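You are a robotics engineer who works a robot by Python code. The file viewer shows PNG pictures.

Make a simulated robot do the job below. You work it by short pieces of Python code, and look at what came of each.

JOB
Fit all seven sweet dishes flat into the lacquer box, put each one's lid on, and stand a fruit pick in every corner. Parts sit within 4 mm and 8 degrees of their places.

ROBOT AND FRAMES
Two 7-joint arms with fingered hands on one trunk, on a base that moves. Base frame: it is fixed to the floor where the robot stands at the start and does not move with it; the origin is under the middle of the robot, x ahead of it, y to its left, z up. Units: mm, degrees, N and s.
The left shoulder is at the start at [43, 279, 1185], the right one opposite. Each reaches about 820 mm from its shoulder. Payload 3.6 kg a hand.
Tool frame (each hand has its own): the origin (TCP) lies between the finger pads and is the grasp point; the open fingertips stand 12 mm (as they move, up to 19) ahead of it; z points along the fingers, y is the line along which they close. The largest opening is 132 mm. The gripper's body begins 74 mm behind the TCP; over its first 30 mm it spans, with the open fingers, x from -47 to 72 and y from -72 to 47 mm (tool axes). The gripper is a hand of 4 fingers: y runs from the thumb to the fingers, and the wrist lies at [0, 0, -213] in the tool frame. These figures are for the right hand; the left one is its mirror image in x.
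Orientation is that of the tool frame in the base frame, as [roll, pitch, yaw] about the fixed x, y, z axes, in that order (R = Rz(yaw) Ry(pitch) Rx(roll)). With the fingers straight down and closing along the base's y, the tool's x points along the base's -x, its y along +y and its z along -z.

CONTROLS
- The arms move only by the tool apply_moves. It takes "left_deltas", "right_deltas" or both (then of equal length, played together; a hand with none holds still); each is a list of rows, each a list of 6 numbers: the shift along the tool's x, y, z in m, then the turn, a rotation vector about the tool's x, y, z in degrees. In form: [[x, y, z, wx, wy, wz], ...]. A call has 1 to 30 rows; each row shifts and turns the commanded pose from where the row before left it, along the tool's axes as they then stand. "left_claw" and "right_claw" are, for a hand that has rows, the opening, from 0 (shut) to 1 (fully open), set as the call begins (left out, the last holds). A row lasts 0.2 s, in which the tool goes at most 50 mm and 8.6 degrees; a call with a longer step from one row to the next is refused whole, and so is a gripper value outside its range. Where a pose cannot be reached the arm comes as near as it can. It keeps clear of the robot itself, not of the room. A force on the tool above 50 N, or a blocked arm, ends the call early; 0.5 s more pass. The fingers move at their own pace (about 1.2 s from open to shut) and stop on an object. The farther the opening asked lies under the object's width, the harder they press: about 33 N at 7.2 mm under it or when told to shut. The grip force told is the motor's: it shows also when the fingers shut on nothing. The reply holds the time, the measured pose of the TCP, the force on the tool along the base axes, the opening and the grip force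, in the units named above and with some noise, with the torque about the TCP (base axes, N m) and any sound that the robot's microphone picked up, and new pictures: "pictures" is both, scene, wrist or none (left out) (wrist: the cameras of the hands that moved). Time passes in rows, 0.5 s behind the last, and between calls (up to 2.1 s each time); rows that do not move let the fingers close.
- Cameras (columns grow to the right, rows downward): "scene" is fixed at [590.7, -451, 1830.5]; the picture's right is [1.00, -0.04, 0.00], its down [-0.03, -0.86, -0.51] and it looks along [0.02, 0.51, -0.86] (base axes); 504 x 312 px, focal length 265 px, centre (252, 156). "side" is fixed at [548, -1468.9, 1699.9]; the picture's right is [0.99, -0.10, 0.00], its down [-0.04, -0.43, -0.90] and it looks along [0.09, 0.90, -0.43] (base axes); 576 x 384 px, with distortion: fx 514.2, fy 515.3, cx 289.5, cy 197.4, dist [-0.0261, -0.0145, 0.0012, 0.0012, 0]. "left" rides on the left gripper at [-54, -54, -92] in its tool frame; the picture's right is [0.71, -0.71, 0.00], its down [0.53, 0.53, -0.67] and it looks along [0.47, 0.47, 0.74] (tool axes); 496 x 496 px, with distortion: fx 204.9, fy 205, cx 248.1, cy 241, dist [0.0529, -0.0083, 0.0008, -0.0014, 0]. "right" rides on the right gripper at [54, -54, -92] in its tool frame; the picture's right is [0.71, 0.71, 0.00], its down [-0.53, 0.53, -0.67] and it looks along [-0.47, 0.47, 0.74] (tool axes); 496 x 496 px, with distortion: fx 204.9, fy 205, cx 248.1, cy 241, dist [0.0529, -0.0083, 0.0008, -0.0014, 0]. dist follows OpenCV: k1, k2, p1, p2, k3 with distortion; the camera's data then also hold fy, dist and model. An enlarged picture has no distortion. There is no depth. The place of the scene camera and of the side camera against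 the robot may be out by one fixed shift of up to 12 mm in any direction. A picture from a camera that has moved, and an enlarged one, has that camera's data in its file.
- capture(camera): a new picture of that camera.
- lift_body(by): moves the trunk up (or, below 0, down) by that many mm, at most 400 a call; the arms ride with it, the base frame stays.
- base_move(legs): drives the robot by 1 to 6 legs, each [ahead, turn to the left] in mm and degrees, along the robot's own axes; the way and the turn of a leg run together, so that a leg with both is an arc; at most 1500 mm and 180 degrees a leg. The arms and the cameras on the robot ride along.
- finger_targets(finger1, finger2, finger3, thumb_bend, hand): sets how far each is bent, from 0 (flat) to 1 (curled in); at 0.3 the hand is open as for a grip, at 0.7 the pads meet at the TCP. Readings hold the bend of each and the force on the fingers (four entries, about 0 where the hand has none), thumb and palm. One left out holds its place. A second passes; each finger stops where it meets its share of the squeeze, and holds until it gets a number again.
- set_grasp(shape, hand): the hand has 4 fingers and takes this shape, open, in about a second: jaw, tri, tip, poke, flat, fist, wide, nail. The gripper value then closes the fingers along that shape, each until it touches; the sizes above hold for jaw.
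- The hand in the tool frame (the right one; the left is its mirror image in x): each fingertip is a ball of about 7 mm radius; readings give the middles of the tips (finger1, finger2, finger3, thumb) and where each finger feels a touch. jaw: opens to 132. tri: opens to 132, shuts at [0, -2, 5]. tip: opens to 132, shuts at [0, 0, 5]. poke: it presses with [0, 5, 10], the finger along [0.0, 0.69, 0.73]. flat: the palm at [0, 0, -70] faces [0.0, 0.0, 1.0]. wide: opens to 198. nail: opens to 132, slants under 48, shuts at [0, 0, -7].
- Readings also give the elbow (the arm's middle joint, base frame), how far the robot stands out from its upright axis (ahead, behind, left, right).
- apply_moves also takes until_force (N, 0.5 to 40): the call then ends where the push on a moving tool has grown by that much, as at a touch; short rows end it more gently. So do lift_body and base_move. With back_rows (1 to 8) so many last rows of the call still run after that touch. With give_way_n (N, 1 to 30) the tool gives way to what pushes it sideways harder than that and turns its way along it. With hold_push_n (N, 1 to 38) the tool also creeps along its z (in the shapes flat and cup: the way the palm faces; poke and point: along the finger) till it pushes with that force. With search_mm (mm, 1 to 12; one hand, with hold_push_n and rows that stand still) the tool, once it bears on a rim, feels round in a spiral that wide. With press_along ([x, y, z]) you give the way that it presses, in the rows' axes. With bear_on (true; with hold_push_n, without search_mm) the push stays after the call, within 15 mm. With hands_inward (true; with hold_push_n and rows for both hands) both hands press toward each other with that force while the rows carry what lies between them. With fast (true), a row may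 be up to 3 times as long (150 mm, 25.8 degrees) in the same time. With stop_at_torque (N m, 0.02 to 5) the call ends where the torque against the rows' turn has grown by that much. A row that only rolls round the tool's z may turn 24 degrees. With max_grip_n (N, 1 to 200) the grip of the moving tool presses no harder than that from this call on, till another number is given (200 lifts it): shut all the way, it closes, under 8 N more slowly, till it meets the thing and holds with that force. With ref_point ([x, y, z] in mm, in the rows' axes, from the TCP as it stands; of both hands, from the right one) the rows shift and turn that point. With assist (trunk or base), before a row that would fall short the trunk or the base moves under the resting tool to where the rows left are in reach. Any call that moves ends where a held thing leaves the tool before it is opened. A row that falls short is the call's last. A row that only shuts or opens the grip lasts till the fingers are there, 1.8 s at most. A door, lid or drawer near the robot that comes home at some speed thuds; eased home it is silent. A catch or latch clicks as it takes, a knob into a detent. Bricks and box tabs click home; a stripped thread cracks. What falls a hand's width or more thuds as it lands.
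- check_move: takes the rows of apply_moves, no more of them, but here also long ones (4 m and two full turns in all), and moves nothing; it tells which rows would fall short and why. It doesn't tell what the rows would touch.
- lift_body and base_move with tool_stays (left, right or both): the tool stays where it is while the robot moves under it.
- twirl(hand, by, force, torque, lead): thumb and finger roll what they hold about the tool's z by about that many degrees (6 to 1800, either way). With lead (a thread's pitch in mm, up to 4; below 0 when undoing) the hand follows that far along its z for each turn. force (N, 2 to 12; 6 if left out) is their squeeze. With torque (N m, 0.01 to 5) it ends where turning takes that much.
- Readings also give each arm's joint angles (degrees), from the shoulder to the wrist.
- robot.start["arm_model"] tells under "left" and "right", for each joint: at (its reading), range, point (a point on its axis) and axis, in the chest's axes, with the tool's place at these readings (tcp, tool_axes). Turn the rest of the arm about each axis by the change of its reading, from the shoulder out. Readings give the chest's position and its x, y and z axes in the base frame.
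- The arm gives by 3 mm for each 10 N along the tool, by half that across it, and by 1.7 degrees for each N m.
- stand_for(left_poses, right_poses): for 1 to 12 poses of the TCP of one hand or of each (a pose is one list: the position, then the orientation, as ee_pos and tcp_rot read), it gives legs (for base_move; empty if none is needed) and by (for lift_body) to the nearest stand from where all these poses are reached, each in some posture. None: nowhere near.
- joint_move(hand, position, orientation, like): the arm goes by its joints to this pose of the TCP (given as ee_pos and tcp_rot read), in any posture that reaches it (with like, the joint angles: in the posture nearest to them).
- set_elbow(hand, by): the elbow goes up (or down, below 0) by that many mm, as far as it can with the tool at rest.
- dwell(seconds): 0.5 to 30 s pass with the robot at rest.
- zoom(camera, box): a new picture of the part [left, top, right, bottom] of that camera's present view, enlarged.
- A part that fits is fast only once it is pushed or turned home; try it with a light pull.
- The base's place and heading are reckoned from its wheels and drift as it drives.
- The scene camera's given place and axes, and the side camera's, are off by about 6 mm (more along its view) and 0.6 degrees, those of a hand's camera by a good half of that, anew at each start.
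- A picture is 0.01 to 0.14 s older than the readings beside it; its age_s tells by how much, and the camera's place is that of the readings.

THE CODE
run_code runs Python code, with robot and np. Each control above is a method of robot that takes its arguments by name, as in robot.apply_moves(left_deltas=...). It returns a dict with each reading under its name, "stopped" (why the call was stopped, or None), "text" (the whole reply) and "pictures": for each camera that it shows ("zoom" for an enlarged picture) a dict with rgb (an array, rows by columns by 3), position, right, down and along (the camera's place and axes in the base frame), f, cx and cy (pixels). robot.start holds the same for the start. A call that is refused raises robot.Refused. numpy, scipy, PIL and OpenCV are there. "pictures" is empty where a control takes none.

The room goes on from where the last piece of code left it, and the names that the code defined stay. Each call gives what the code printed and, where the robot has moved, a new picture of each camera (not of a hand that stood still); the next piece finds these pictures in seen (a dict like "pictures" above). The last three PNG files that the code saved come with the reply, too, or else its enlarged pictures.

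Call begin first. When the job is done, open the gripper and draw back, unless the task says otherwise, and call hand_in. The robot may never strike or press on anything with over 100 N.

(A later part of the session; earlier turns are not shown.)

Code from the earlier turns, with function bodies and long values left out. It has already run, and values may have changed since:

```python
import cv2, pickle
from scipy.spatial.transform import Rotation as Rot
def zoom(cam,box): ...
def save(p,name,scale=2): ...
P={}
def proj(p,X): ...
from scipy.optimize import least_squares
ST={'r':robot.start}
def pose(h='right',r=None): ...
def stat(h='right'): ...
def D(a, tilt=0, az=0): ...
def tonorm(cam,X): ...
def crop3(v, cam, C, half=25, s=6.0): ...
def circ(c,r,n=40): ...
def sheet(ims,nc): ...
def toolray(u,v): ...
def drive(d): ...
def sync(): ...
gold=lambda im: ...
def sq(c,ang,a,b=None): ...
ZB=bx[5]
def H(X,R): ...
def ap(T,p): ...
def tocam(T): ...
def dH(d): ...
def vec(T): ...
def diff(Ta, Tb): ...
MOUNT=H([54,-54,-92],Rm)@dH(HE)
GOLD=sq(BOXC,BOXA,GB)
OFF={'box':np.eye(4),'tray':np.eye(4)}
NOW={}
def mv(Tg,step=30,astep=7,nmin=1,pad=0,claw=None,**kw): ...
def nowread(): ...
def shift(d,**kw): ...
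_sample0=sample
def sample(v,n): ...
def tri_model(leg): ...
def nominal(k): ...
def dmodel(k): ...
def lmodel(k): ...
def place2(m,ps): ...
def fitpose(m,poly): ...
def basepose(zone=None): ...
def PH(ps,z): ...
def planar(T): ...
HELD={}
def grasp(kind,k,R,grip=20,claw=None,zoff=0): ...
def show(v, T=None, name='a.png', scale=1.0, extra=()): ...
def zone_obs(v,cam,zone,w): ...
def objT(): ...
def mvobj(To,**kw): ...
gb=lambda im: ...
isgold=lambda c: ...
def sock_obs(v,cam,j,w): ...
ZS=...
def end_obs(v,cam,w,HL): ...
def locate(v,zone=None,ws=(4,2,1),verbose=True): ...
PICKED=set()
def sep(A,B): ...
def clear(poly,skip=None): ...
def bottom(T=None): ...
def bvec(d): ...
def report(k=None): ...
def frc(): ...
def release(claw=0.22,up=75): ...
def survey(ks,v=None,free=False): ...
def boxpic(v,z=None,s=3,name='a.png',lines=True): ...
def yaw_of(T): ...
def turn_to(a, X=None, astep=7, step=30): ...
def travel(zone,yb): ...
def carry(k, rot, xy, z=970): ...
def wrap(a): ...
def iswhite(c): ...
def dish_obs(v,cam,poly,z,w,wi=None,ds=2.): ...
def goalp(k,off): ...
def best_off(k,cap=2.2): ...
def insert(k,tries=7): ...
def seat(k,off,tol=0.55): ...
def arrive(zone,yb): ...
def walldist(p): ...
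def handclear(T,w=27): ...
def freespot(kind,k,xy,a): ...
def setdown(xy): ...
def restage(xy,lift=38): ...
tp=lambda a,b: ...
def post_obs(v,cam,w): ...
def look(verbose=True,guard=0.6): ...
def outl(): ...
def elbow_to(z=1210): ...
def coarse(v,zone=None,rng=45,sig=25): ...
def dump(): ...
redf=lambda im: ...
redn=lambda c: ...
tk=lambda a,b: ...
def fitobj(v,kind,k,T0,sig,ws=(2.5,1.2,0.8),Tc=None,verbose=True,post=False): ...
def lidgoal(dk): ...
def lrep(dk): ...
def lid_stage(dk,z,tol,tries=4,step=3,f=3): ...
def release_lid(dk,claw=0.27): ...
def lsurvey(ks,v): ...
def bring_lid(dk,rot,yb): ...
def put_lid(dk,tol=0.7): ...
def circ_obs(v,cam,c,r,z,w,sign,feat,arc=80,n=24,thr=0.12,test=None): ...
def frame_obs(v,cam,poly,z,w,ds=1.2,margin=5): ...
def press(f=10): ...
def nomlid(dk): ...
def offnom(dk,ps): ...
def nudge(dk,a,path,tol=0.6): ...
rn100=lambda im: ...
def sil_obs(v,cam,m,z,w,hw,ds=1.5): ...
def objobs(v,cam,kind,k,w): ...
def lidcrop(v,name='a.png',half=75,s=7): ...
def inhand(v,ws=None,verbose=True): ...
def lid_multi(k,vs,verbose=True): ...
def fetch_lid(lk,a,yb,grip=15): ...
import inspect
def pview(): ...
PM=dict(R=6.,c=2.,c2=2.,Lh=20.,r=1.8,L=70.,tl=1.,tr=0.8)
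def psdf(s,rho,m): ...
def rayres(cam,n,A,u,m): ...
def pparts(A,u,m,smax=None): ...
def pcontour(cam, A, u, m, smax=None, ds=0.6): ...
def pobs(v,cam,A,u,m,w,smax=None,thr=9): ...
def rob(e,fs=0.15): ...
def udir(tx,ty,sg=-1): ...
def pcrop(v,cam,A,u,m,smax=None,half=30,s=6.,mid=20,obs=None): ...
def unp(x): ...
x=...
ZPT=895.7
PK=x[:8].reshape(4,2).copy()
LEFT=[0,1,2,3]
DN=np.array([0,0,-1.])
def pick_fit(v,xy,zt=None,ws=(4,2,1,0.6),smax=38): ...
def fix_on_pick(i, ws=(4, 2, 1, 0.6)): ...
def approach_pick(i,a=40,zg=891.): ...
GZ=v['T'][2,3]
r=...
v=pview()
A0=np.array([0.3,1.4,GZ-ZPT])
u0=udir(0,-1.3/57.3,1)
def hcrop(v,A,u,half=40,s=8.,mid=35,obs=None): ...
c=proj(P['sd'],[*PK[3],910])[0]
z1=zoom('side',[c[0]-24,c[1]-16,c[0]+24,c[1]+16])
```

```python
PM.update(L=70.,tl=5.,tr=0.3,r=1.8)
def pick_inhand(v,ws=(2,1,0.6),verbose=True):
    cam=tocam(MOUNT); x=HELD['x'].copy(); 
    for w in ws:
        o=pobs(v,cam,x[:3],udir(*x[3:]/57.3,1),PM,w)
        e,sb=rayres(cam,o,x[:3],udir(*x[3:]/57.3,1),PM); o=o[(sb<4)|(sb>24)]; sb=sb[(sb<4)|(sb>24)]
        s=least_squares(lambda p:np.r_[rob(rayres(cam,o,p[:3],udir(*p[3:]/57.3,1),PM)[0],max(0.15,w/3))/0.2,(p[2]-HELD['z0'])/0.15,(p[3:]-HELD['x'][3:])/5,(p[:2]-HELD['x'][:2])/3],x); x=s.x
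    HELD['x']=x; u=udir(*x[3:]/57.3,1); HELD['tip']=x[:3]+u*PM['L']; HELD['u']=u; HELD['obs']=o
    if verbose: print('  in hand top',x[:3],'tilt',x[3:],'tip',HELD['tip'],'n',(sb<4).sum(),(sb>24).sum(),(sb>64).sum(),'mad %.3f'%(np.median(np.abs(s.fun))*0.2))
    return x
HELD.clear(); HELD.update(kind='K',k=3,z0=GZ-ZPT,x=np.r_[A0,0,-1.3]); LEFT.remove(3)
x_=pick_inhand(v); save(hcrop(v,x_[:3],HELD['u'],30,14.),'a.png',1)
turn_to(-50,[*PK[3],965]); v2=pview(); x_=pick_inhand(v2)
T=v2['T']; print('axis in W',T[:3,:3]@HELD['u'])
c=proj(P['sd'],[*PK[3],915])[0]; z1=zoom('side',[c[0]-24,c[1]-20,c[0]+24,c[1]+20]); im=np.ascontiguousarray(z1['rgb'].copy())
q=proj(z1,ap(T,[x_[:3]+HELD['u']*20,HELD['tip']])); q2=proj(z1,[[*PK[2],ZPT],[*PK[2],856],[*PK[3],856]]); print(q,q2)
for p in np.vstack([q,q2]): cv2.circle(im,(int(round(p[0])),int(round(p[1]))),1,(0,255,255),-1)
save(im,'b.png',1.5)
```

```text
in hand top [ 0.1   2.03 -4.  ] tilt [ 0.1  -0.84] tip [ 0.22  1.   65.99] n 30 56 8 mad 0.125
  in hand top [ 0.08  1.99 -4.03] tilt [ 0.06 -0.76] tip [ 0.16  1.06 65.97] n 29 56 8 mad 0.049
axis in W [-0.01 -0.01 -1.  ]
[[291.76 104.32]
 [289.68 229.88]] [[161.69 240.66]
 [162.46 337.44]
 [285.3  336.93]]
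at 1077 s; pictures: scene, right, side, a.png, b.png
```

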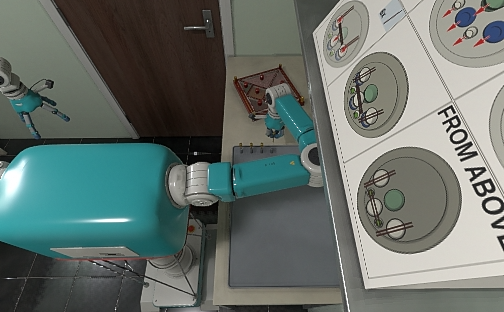

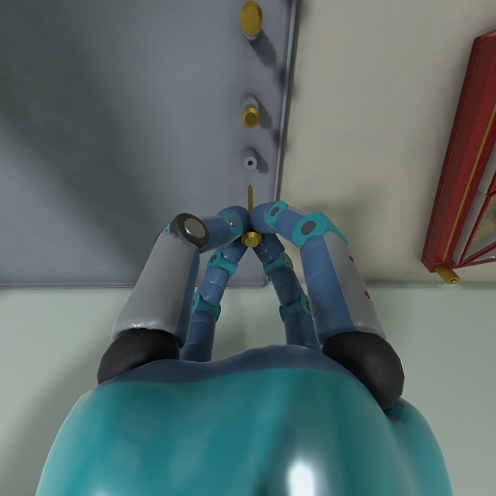

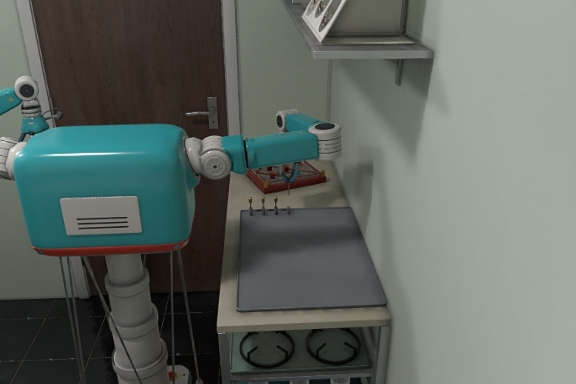

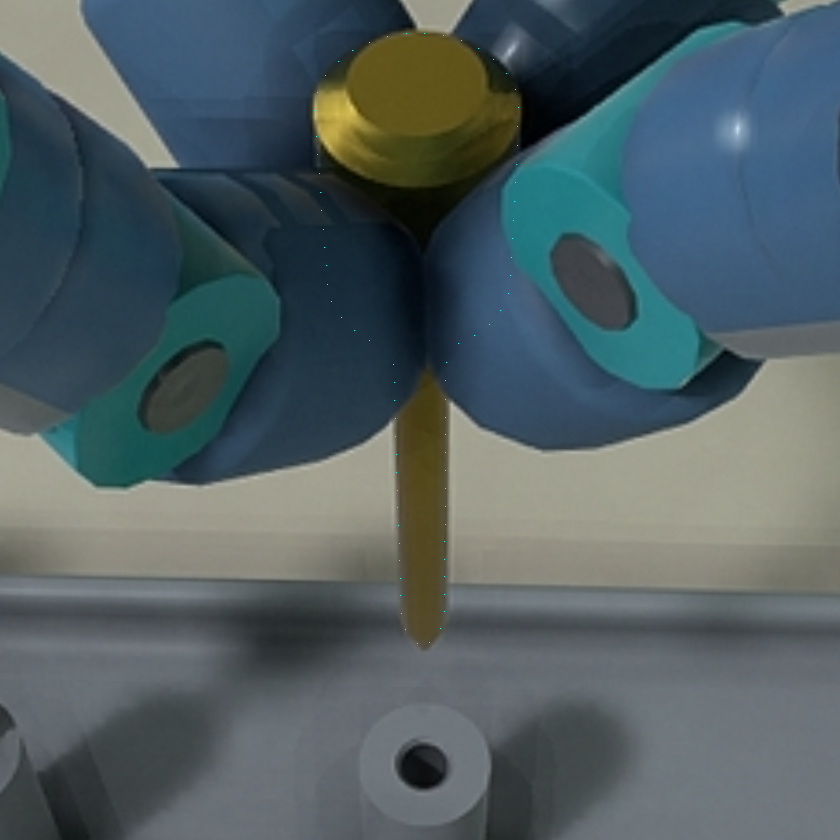

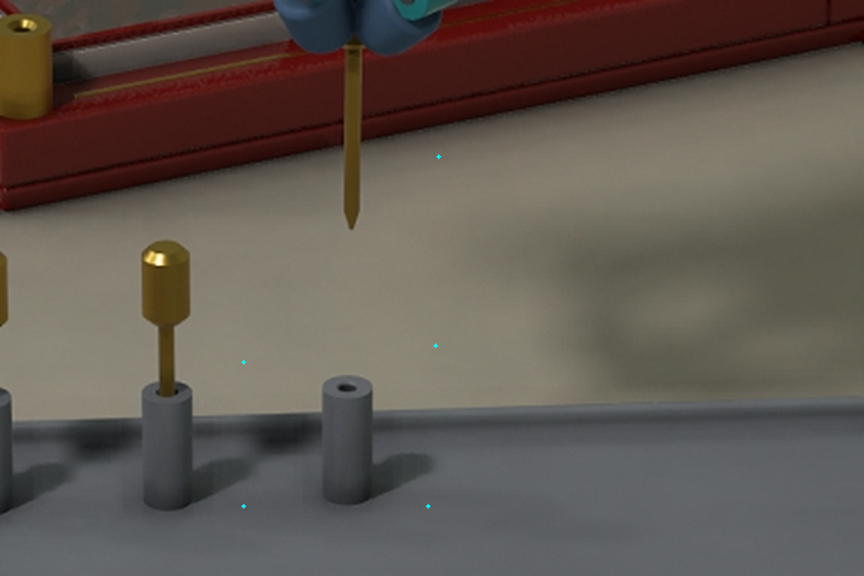

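```python
def pick_T(j,a,h,dxy=(0,0)):
    # tool pose that has the pick upright with its tip h above socket j's top
    R=D(a); u=R@HELD['u']; ax=np.cross(u,DN); R=Rot.from_rotvec(ax/np.linalg.norm(ax)*np.arcsin(np.linalg.norm(ax))).as_matrix()@R
    return H(np.r_[GOLD[j]+dxy,ZS+h]-R@HELD['tip'],R)
def prep(j,v):
    T=v['T']; tip=ap(T,[HELD['tip']])[0]; u=T[:3,:3]@HELD['u']; e=tip-np.r_[GOLD[j],ZS]
    at=e[:2]+u[:2]*(-e[2]/u[2]) if e[2]<0 else e[:2]
    print('  tip-socket',e,'at mouth',at,'lean',np.degrees(u[:2]),'F',frc()); return e,at
def scrop(v,j,half=25,s=14.):
    T=v['T']; cam=tocam(v['Tc']); A=ap(T,[HELD['x'][:3]])[0]; u=T[:3,:3]@HELD['u']
    v['nomask']=True; im,pr=crop3(v,cam,np.r_[GOLD[j],ZS+5],half,s); v['nomask']=False
    C,dist=pcontour(cam,A,u,PM,ds=1.0); X=cam[0]+np.c_[C[:,:2],np.ones(len(C))]@cam[1].T*dist
    for pts,col in ((X,(0,255,0)),(circ([*GOLD[j],ZS],8),(0,255,255)),(np.array([[*GOLD[j],ZS]]),(255,0,255))):
        for x,y in pr(pts): cv2.circle(im,(int(round(x)),int(round(y))),1,col,-1)
    return im
turn_to(40,[715,125,1000])
v=arrive('box',200); show(v,extra=outl()+[circ([*g,ZS],8) for g in GOLD]); pick_inhand(v); stat()
```

```text
drove 375 turn 0.1
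 coarse (667.3637958501329, -0.5, 0, -3)
 loc box 139 [1, 3] 2 mad 0.028 d [-0.29  0.09 -0.79 -0.15] sd [0.38 0.22 0.1  0.02] TCP [740.72 498.7  998.76]
 base [227.08 199.79  85.93] gap 60 dh 0.8
  in hand top [ 0.19  1.73 -4.03] tilt [-0.23  1.67] tip [-0.09  3.77 65.94] n 28 0 0 mad 0.069
right pos [847.6, 389.3, 997.8] rot [179.9, 0.1, -147.8] F [0.1, -0.1, -0.3] T [-0.02, 0.01, -0.04] w 5.6 gf 11.4 q [6.6, 96.0, -2.8, 114.2, 96.4, -89.5, -18.7] base [297.6, 166.8, 77.8]
at 1084 s; pictures: scene, right, left, side, a.png
```

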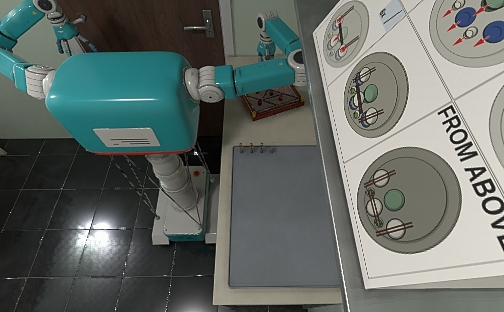

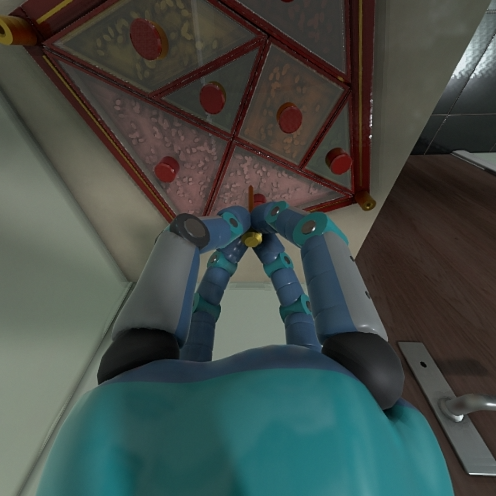

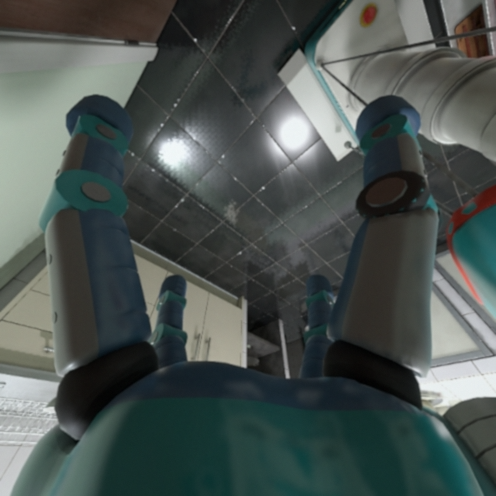

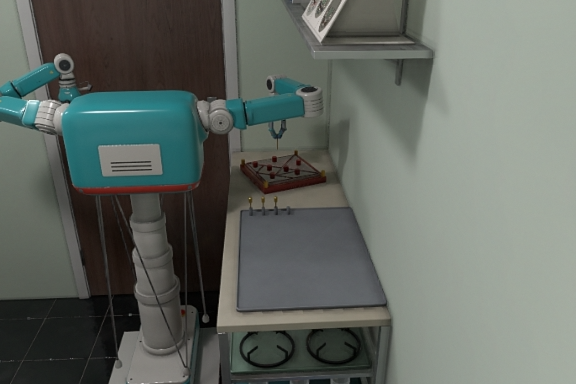

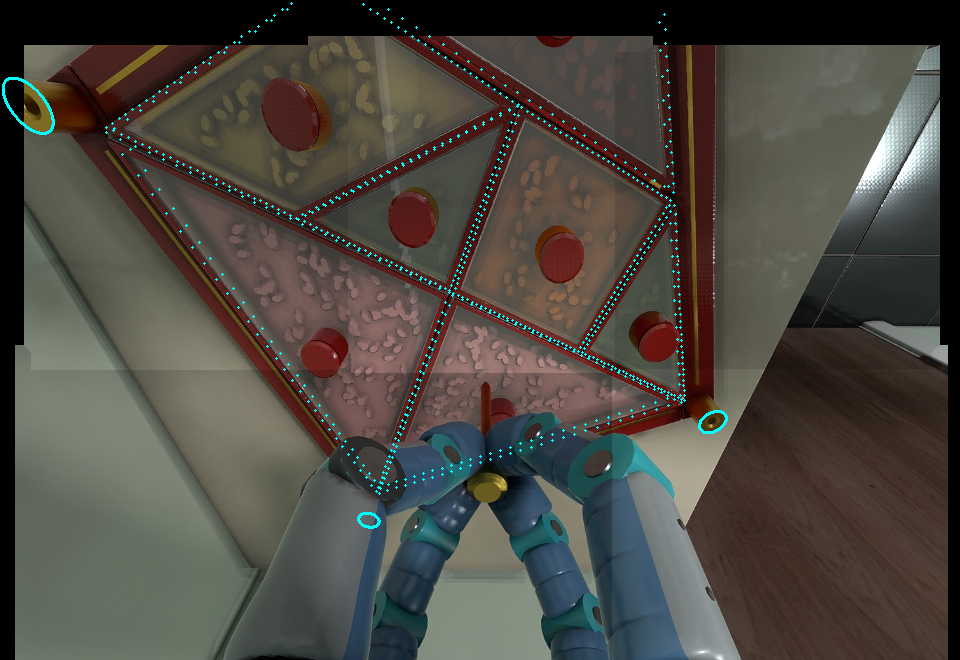

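```python
def set_held(x):
    HELD['x']=np.array(x,float); HELD['u']=udir(*HELD['x'][3:]/57.3,1); HELD['tip']=HELD['x'][:3]+HELD['u']*PM['L']
set_held([0.08,1.99,-4.03,0.06,-0.76])
j=2; a=16
print(handclear(pick_T(j,a,-40),10))
mv(pick_T(j,a,50)); v=look(); prep(j,v)
mv(pick_T(j,a,15),step=12,until_force=3); v=look(); prep(j,v); stat()
save(scrop(v,j,30,12.),'b.png',1); show(v,extra=outl()+[circ([*g,ZS],8) for g in GOLD])
```

```text
{'tip': 131.8, 'dip': 118.6, 'knuckle': 103.1, 'palm': 100.8, 'wrist': 90.4, 'cam': 159.8}
 loc 115 mad 0.021 sd [0.33 0.36 0.55]
  tip-socket [ 0.77  0.12 49.11] at mouth [0.77 0.12] lean [-0.1   0.14] F [-0.19  0.11 -0.39]
 loc 111 mad 0.024 sd [0.29 0.32 0.49]
  tip-socket [ 0.9  -0.04 14.94] at mouth [ 0.9  -0.04] lean [-0.11  0.1 ] F [-0.08  0.09 -0.17]
right pos [971.3, 513.7, 950.4] rot [179.1, -0.2, -172.0] F [-0.2, -0.8, -0.1] T [-0.01, -0.02, 0.01] w 6.5 gf 11.9 q [44.7, 69.7, -27.3, 64.5, 74.2, -97.5, -22.7] base [297.6, 166.8, 77.8]
at 1089 s; pictures: scene, right, side, b.png, a.png
```

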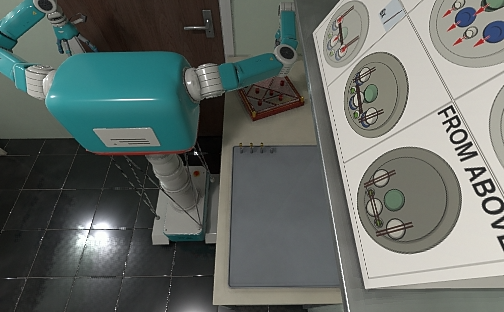

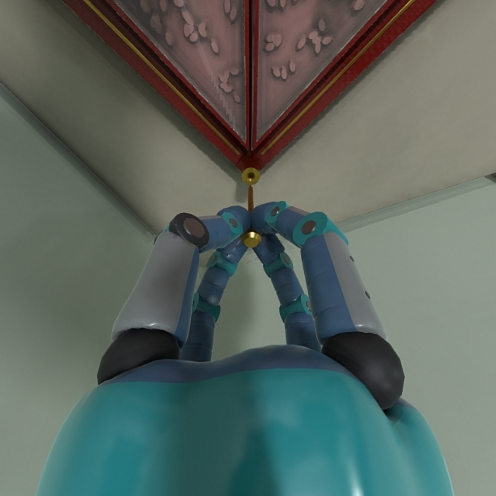

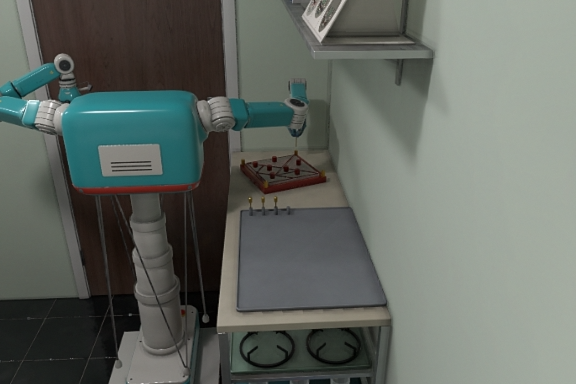

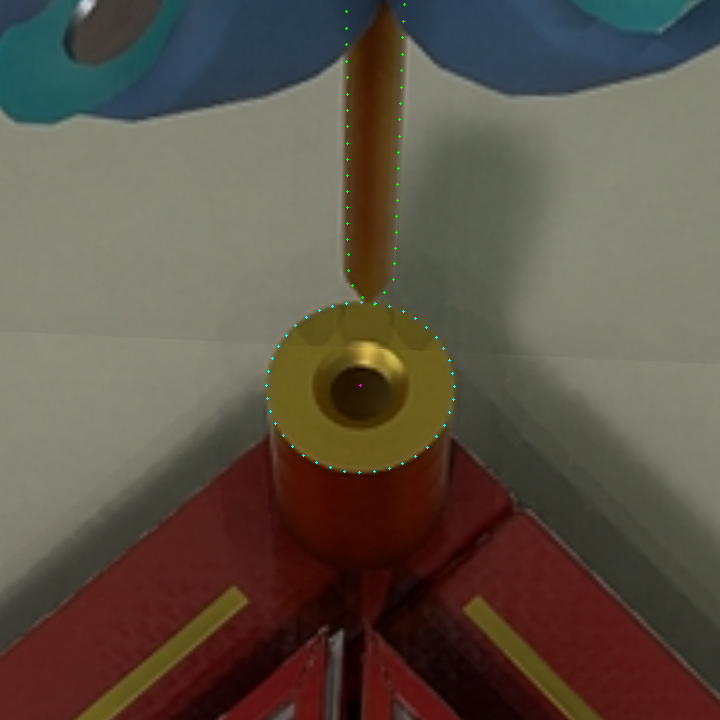

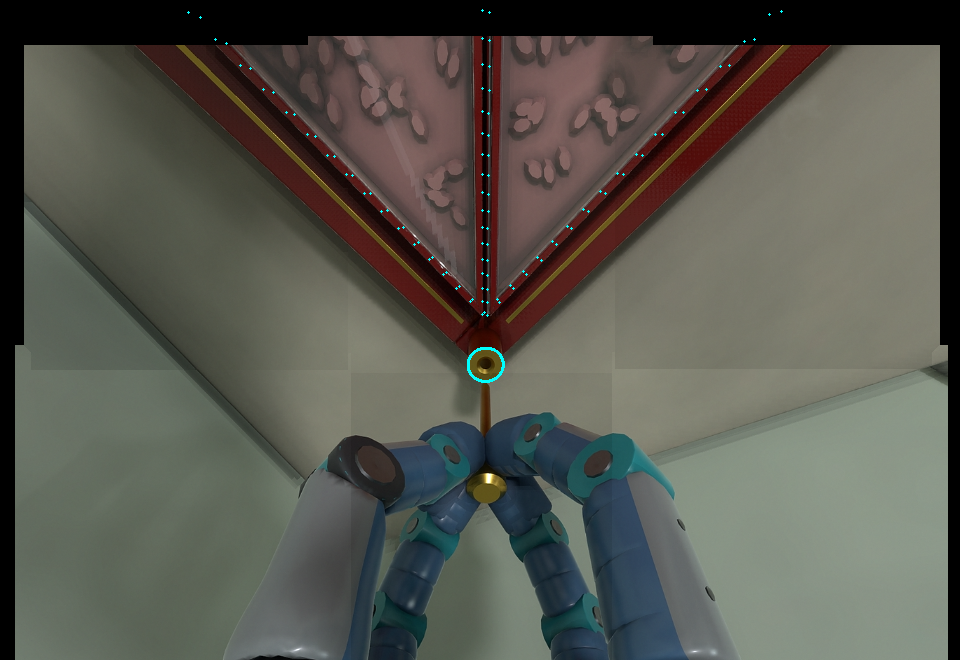

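```python
mv(pick_T(j,a,3),step=4,until_force=2.5); v=look(); e,at=prep(j,v); ims=[scrop(v,j,20,12.)]
if np.hypot(*at)<1.5:
    r=mv(pick_T(j,a,-10),step=2,until_force=2.5); v=look(); e,at=prep(j,v); ims.append(scrop(v,j,20,12.))
stat(); save(sheet(ims,2),'a.png',1)
```

```text
loc 108 mad 0.024 sd [0.28 0.31 0.49]
  tip-socket [-0.28 -0.24  2.6 ] at mouth [-0.28 -0.24] lean [ 0.2  -0.26] F [ 0.1   0.4  -0.21]
 loc 91 mad 0.025 sd [0.29 0.36 0.65]
  tip-socket [-0.64  0.26 -9.92] at mouth [-0.69  0.31] lean [ 0.24 -0.31] F [ 0.26 -0.25  0.1 ]
right pos [968.7, 515.1, 926.0] rot [179.6, 0.1, -172.0] F [0.2, -0.9, -0.3] T [0.01, -0.03, 0.01] w 6.5 gf 12.2 q [43.2, 68.1, -28.0, 63.8, 72.9, -95.3, -22.8] base [297.6, 166.8, 77.8]
at 1093 s; pictures: scene, right, side, a.png
```

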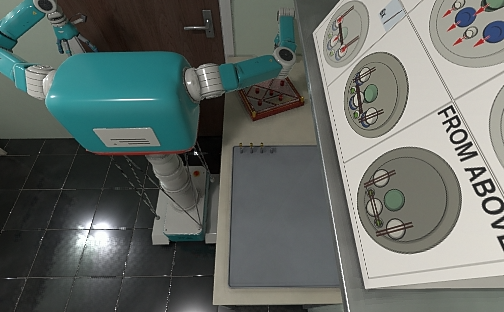

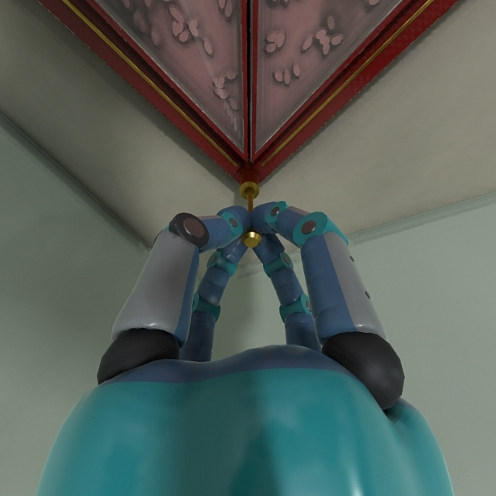

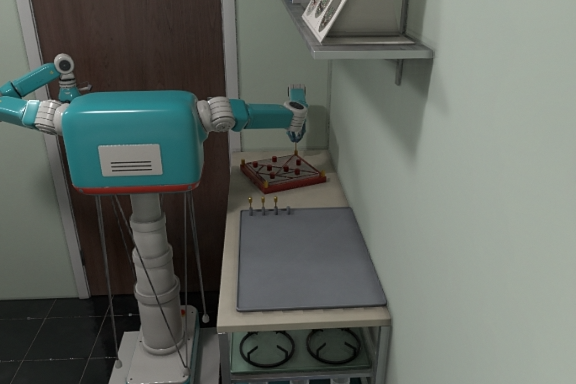

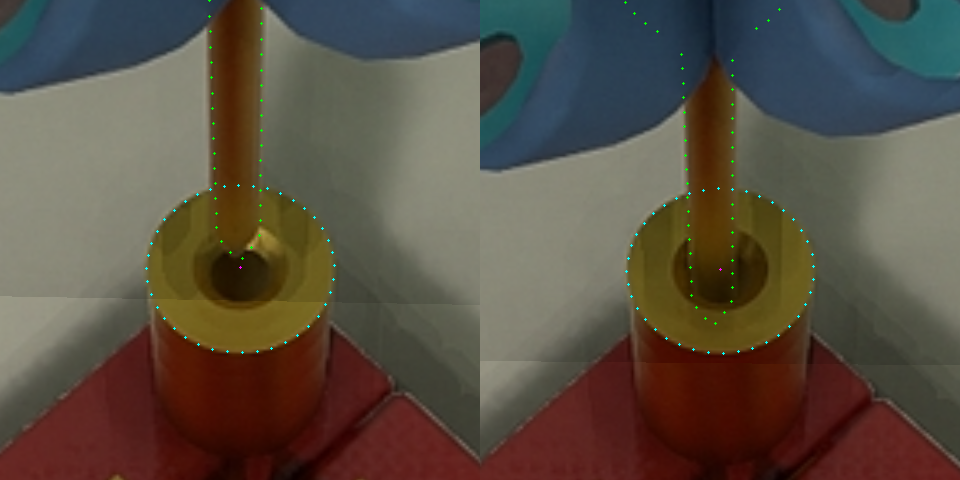

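```python
r=mv(pick_T(j,a,-46),step=1.5,until_force=2.5); print(r['text'][:300]); v=look(guard=1.0); e,at=prep(j,v); stat(); save(scrop(v,j,30,12.),'a.png',1)
c=proj(P['sd'],[*GOLD[j],900])[0]+[-5,-7]; z1=zoom('side',[c[0]-24,c[1]-20,c[0]+24,c[1]+20]); save(z1['rgb'],'b.png',1.5)
```

```text
STOPPED: stopped in row 14 (right hand): the force on the tool changed by as much as was asked; the commanded pose now lies on the row's line, as far along as the tool got
time: 1096.3
left_ee_pos: [63.4, 556.8, 1090.5]
left_tcp_rot: [180.0, -0.1, -102.4]
left_contact_force: [-0.1, 0.4, -0.3]
left_ft_torque: [0.0, 0.04, 0.02]
left_grip_width: 131.8
left_grip_force: 0.0
left_shape: jaw
left_bend: [0.3, 0.3, 0.3, 0.3]
left_finger forces: [0.0, 0.0, 0.0, 0.0, 0.1, 0.0]
l
 loc 84 mad 0.020 sd [0.29 0.39 0.67]
  tip-socket [ -0.66   0.47 -24.74] at mouth [-0.55  0.35] lean [-0.25  0.28] F [-0.17 -0.33  2.5 ]
right pos [969.6, 515.4, 912.2] rot [179.0, -0.3, -172.1] F [0.6, -0.5, 2.1] T [-0.03, 0.02, 0.03] w 6.1 gf 11.9 q [41.8, 67.3, -27.8, 63.2, 72.8, -93.3, -23.3] base [297.6, 166.8, 77.8]
at 1097 s; pictures: scene, right, side, a.png, b.png
```

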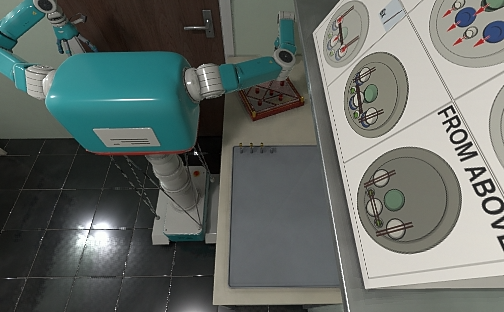

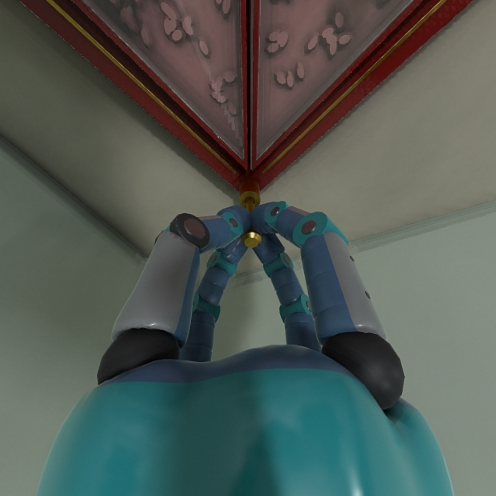

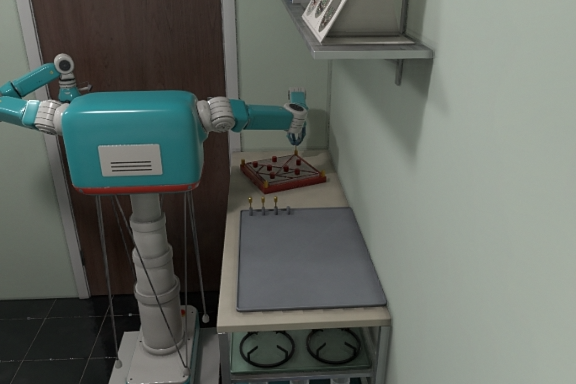

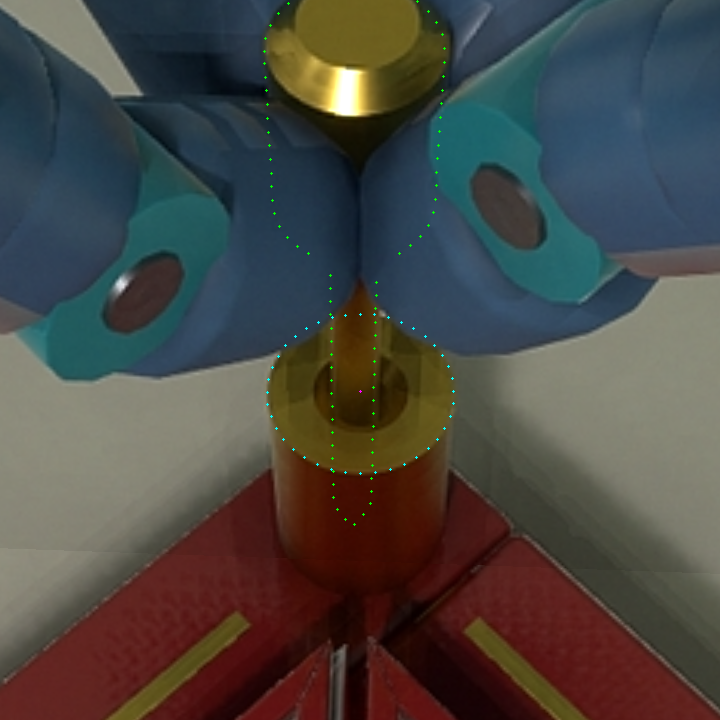

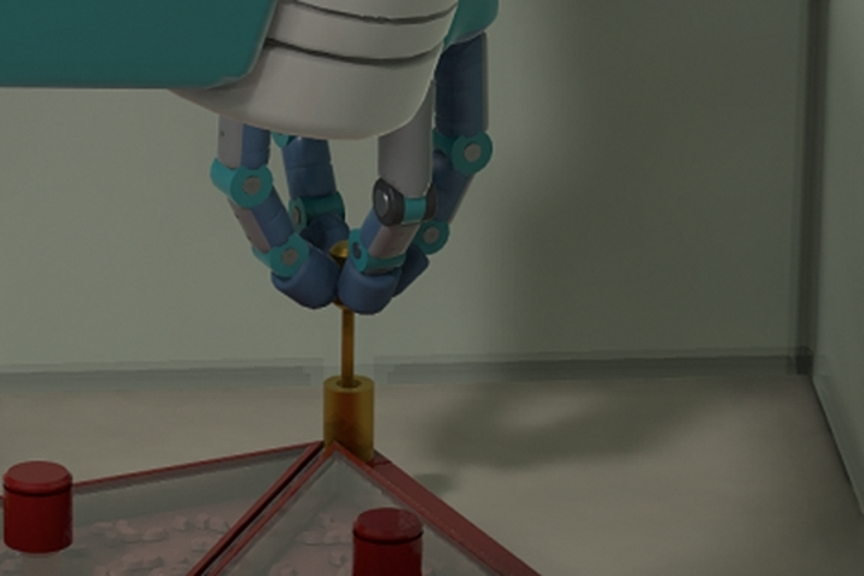

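```python
def finish_pick(j):
    z0=pose()[0][2]; r=shift([0,0,-2.5],step=0.5,until_force=4); print(' push: sank %.1f'%(z0-pose()[0][2]),frc(),[l for l in r['text'].split('\n') if 'sound' in l or 'click' in l])
    f=frc()[2]
    if f>2: shift([0,0,min(2,(f-1)*0.3)],step=1); print(' eased',frc())
    mv(NOW['T'],claw=0.2,pad=3); HELD.clear(); PICKED.add(j); print(' open',ST['r']['right_grip_width'],frc())
    shift([0,0,25],step=5,until_force=3); v=look(guard=1.0); return v
def standing(j,vs,show_=True):
    x=np.r_[GOLD[j],ZB+70,0,0]
    for w in (2.5,1.2,0.7):
        O=[pobs(v,tocam(v['Tc']),x[:3],udir(*x[3:]/57.3),PM,w,smax=44) for v in vs]
        def res(p):
            u=udir(*p[3:]/57.3); e=np.concatenate([rayres(tocam(v['Tc']),o,p[:3],u,PM)[0] for v,o in zip(vs,O) if len(o)]); m_=p[:3]+u*(p[2]-ZS)
            return np.r_[rob(e,max(0.15,w/3))/0.25,(m_[:2]-GOLD[j])/0.5,(p[2]-ZB-70)/5,p[3:]/10]
        s=least_squares(res,x); x=s.x
    print('  pick in socket',j,[len(o) for o in O],'top off',x[:2]-GOLD[j],'top z - (rim+70) %.2f'%(x[2]-ZB-70),'lean',x[3:])
    return [pcrop(v,tocam(v['Tc']),x[:3],udir(*x[3:]/57.3),PM,smax=46,half=35,s=6.,mid=30) for v in vs]
v1=finish_pick(j); turn_to(-40); v2=look(guard=1.0); save(sheet(standing(j,[v1,v2]),2),'a.png',1)
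```

```text
STOPPED: stopped in row 5 (right hand): the force on the tool changed by as much as was asked; the commanded pose now lies on the row's line, as far along as the tool got
 push: sank -0.1 [-0.1  0.7  3.5] []
 eased [ 0.3 -0.3  1.1]
 open 25.9 [ 0.18 -0.01  0.47]
 loc 86 mad 0.017 sd [0.31 0.38 0.69]
 loc 113 mad 0.031 sd [0.27 0.25 0.36]
  pick in socket 2 [82, 64] top off [-0.34  0.32] top z - (rim+70) -0.30 lean [0.17 0.02]
at 1106 s; pictures: scene, right, side, a.png
```

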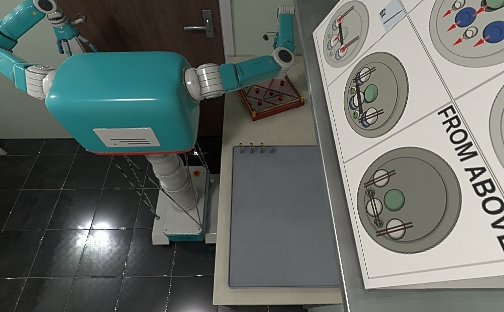

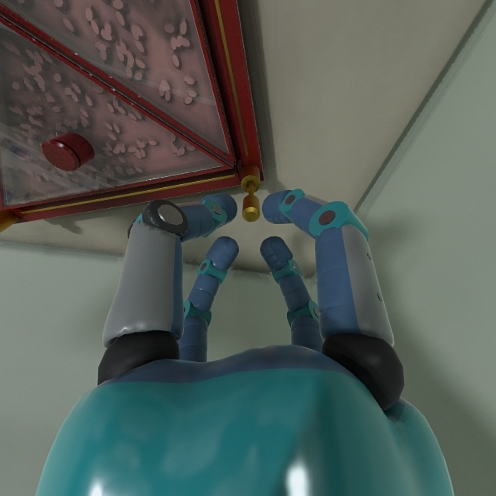

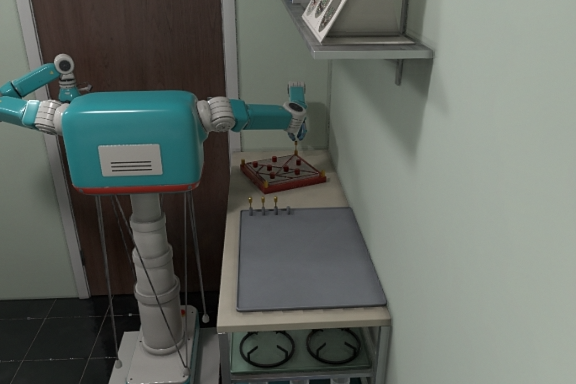

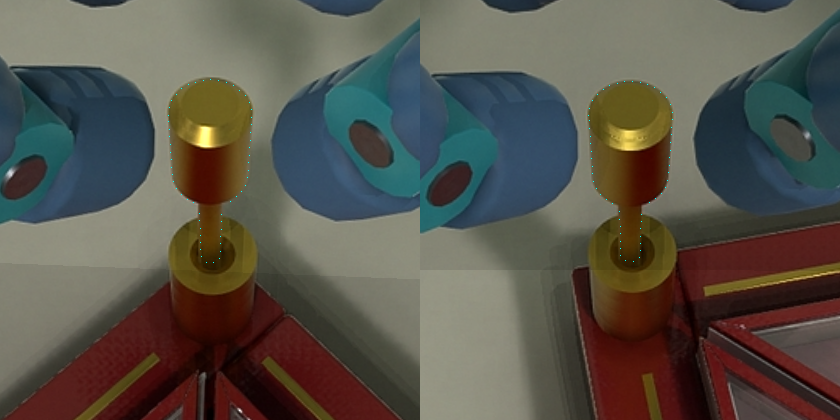

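```python
def coarse_picks(v,rng=20):
    cam=tocam(v['Tc']); g=np.arange(-rng,rng+.1,1.); DX,DY=np.meshgrid(g,g); sc=np.zeros(DX.shape)
    for i in LEFT:
        pts=np.vstack([circ([*PK[i],ZPT-2],4.5)[::4],circ([*PK[i],ZPT-16],4.5)[::4]])
        G=pts[None,None]+np.stack([DX,DY,0*DX],-1)[:,:,None]; im,ok=_sample0(v,tonorm(cam,G)); sc+=np.clip(gb(im)-35,0,20).mean(-1)
    k=np.argwhere(sc>=sc.max()*0.97); d=np.array([g[k[:,1]].mean(),g[k[:,0]].mean()]); print(' coarse picks',d,'score %.1f'%(sc.max()/len(LEFT)))
    if sc.max()/len(LEFT)<12: raise RuntimeError('picks not found')
    Dm=H(np.r_[-d,0],np.eye(3)); OFF['tray']=Dm@OFF['tray']; v['Tc']=Dm@v['Tc']; v['T']=Dm@v['T']; NOW['T']=v['T'].copy()
def to_picks(i):
    shift([0,0,max(0,990-NOW['T'][2,3])]); p,_,_=basepose(); d=-170-p[1]
    turn_to(40,[PK[i][0]-d*0.08+(20 if i<2 else 0),PK[i][1]-d,1000]); v=look(guard=1.0)
    OFF['tray']=OFF['box'].copy(); travel('tray',-170); print(basepose())
    turn_to(40,[*PK[i],965]); v=pview(); coarse_picks(v)
    for k in LEFT: print('  ',k,pick_fit(v,PK[k])[0]-PK[k])
    return approach_pick(i)
v=to_picks(2); stat()
save(pcrop(v,tocam(v['Tc']),np.r_[PK[2],ZPT],DN,PM,smax=42,half=40,s=6.),'a.png',1)
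```

```text
loc 131 mad 0.034 sd [0.38 0.25 0.15]
 drove -372 turn 0.1
(array([ 196.02, -166.19,   85.71]), np.float64(59.69248231453514), np.float64(0.6103691942325753))
 coarse picks [ 0.5 -0.5] score 10.2
Traceback (most recent call last):
  File "code110", line 16, in <module>
    v=to_picks(2); stat()
  File "code110", line 13, in to_picks
    turn_to(40,[*PK[i],965]); v=pview(); coarse_picks(v)
                                         ~~~~~~~~~~~~^^^
  File "code110", line 7, in coarse_picks
    if sc.max()/len(LEFT)<12: raise RuntimeError('picks not found')
                              ^^^^^^^^^^^^^^^^^^^^^^^^^^^^^^^^^^^^^
RuntimeError: picks not found
at 1115 s; pictures: scene, right, left, side, 3105_zoom.png, 3106_zoom.png, 3107_zoom.png
```

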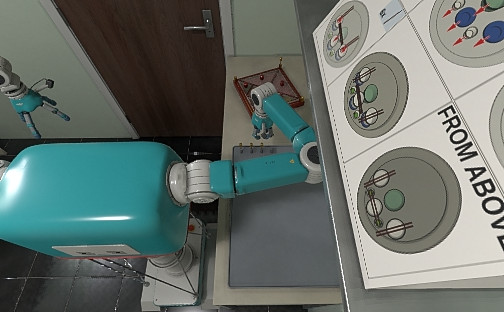

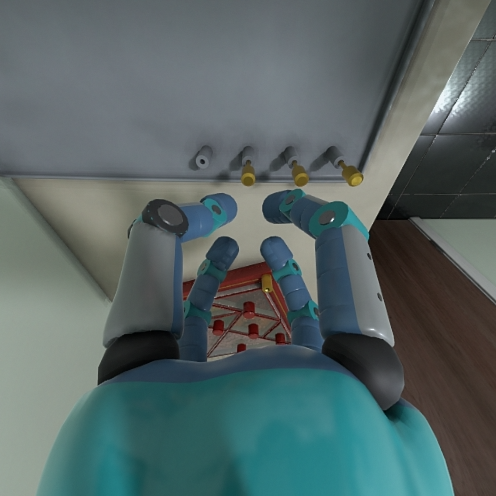

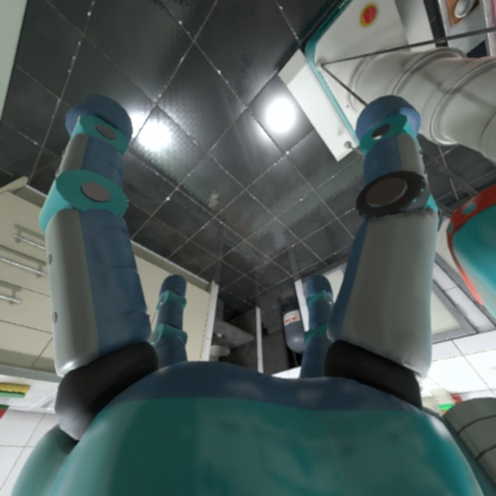

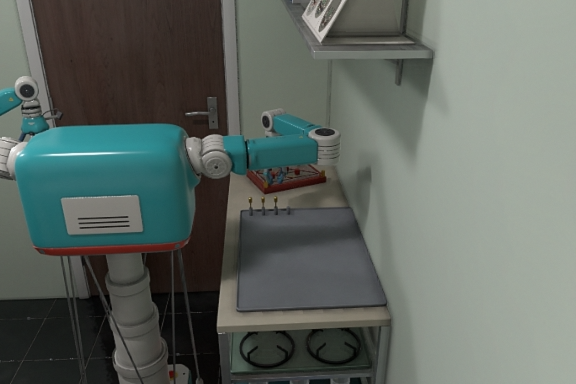

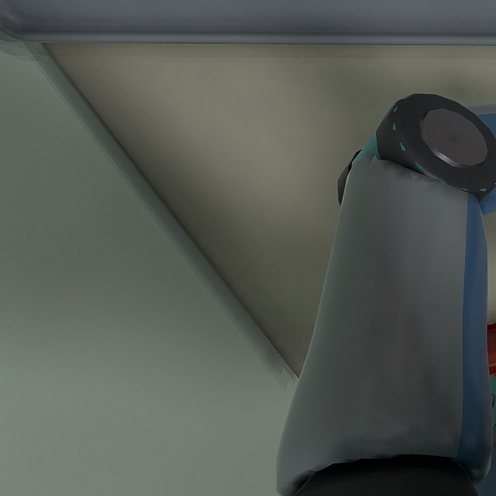

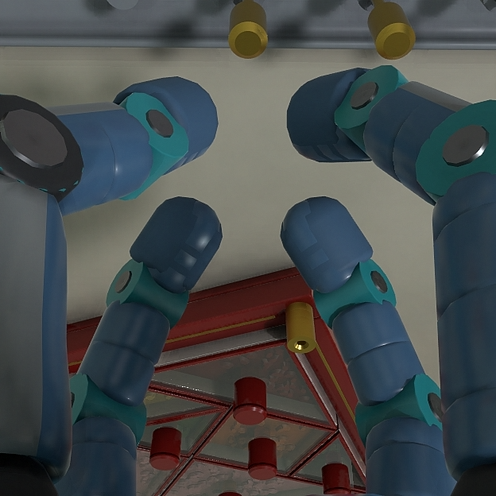

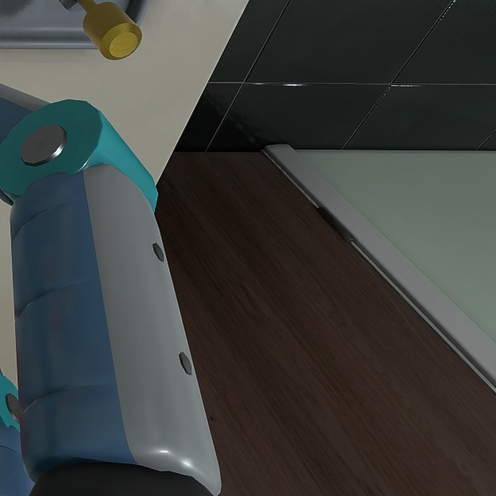

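```python
src=inspect.getsource(coarse_picks).replace('<12','<5'); exec(src)
v=pview(); coarse_picks(v)
for k in LEFT: print('  ',k,pick_fit(v,PK[k])[0]-PK[k])
v=approach_pick(2); stat()
save(pcrop(v,tocam(v['Tc']),np.r_[PK[2],ZPT],DN,PM,smax=42,half=40,s=6.),'a.png',1)
```

```text
coarse picks [ 0.  -0.5] score 10.3
   0 [0.03 0.47]
   1 [0.25 0.53]
   2 [0.57 0.42]
 pick 2 n 56 mad 0.038 shift [-0.87 -1.18] TCP-pick [-0.95  0.6  48.55]
 pick 2 n 72 mad 0.060 shift [ 0.52 -0.2 ] TCP-pick [ 0.79 -1.36 19.75]
 pick 2 n 98 mad 0.080 shift [ 0.16 -0.02] TCP-pick [ 0.05 -0.69 -4.7 ]
[-0.12 -0.44 -0.48] [[ 21.7   0.2   4.8]
 [  0.   22.    5.3]
 [-21.1  -0.1   5.1]
 [ -0.1 -21.7   5.2]] 29.2
right pos [744.2, 35.6, 890.0] rot [-179.9, -0.2, -147.9] F [-0.4, -0.3, 0.0] T [0.01, 0.01, -0.05] w 29.2 gf 0.1 q [9.2, 83.0, -16.8, 116.8, 79.8, -85.1, -12.8] base [217.2, -192.9, 77.6]
at 1121 s; pictures: scene, right, side, a.png
```

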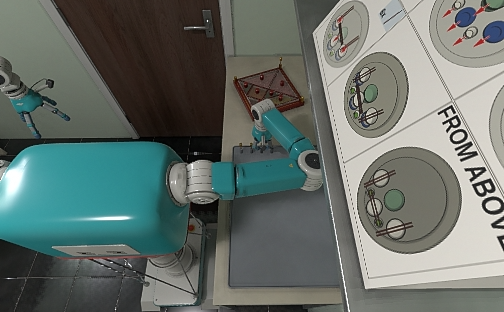

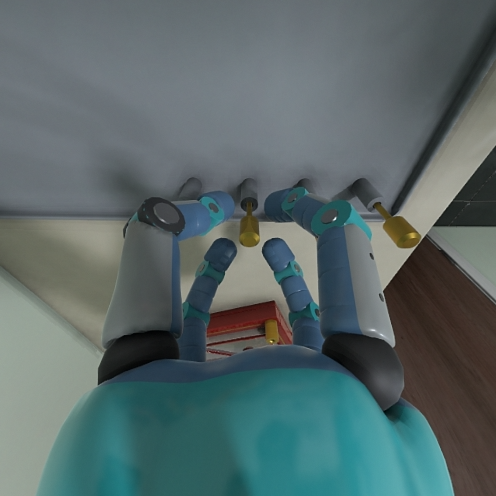

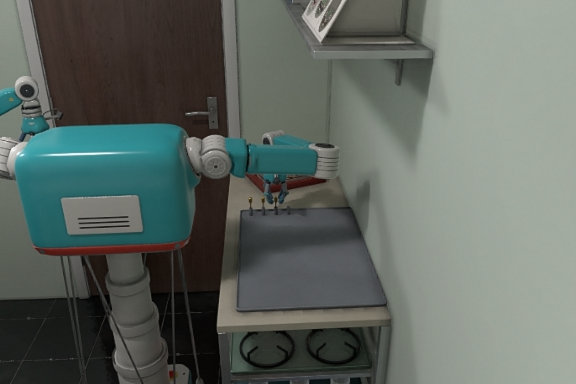

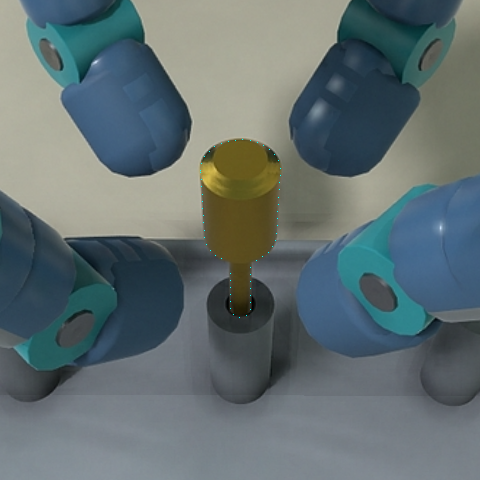

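```python
def take_pick(i,v):
    gz=v['T'][2,3]
    r=mv(NOW['T'],claw=0.0,pad=5,max_grip_n=12); tips=np.array(r['right_fingertips']); print(' grip',r['right_grip_width'],r['right_finger forces'],tips.mean(0),frc())
    r=shift([0,0,15],step=3,until_force=5); print(frc())
    if not r['stopped']: r=shift([0,0,25],step=4,until_force=5); print(frc())
    if r['stopped']: raise RuntimeError('lift stopped')
    r=shift([0,0,20],step=6); v=pview()
    HELD.clear(); HELD.update(kind='K',k=i,z0=gz-ZPT,x=np.r_[0.1,1.8,gz-ZPT,0,-0.5]); LEFT.remove(i)
    x=pick_inhand(v,ws=(3,2,1,0.6)); save(hcrop(v,x[:3],HELD['u'],30,12.),'a.png',1); return v
v=take_pick(2,v); stat()
```

```text
grip 6.8 [10.8, 11.3, 10.2, 0.0, 11.2, 0.0] [-0.38  0.    5.05] [-0.16  0.01  0.06]
[ 0.9  0.  -0.4]
[-0.4  0.3  0.5]
  in hand top [-1.28  1.35 -4.72] tilt [ 0.1  -0.66] tip [-1.16  0.54 65.27] n 28 52 6 mad 0.124
right pos [743.1, 35.4, 950.8] rot [-179.9, -0.2, -147.9] F [-0.5, -0.6, 0.7] T [0.02, 0.01, 0.02] w 6.8 gf 12.4 q [10.9, 89.0, -10.8, 118.6, 88.7, -89.1, -12.2] base [217.2, -192.9, 77.6]
at 1128 s; pictures: scene, right, side, a.png
```

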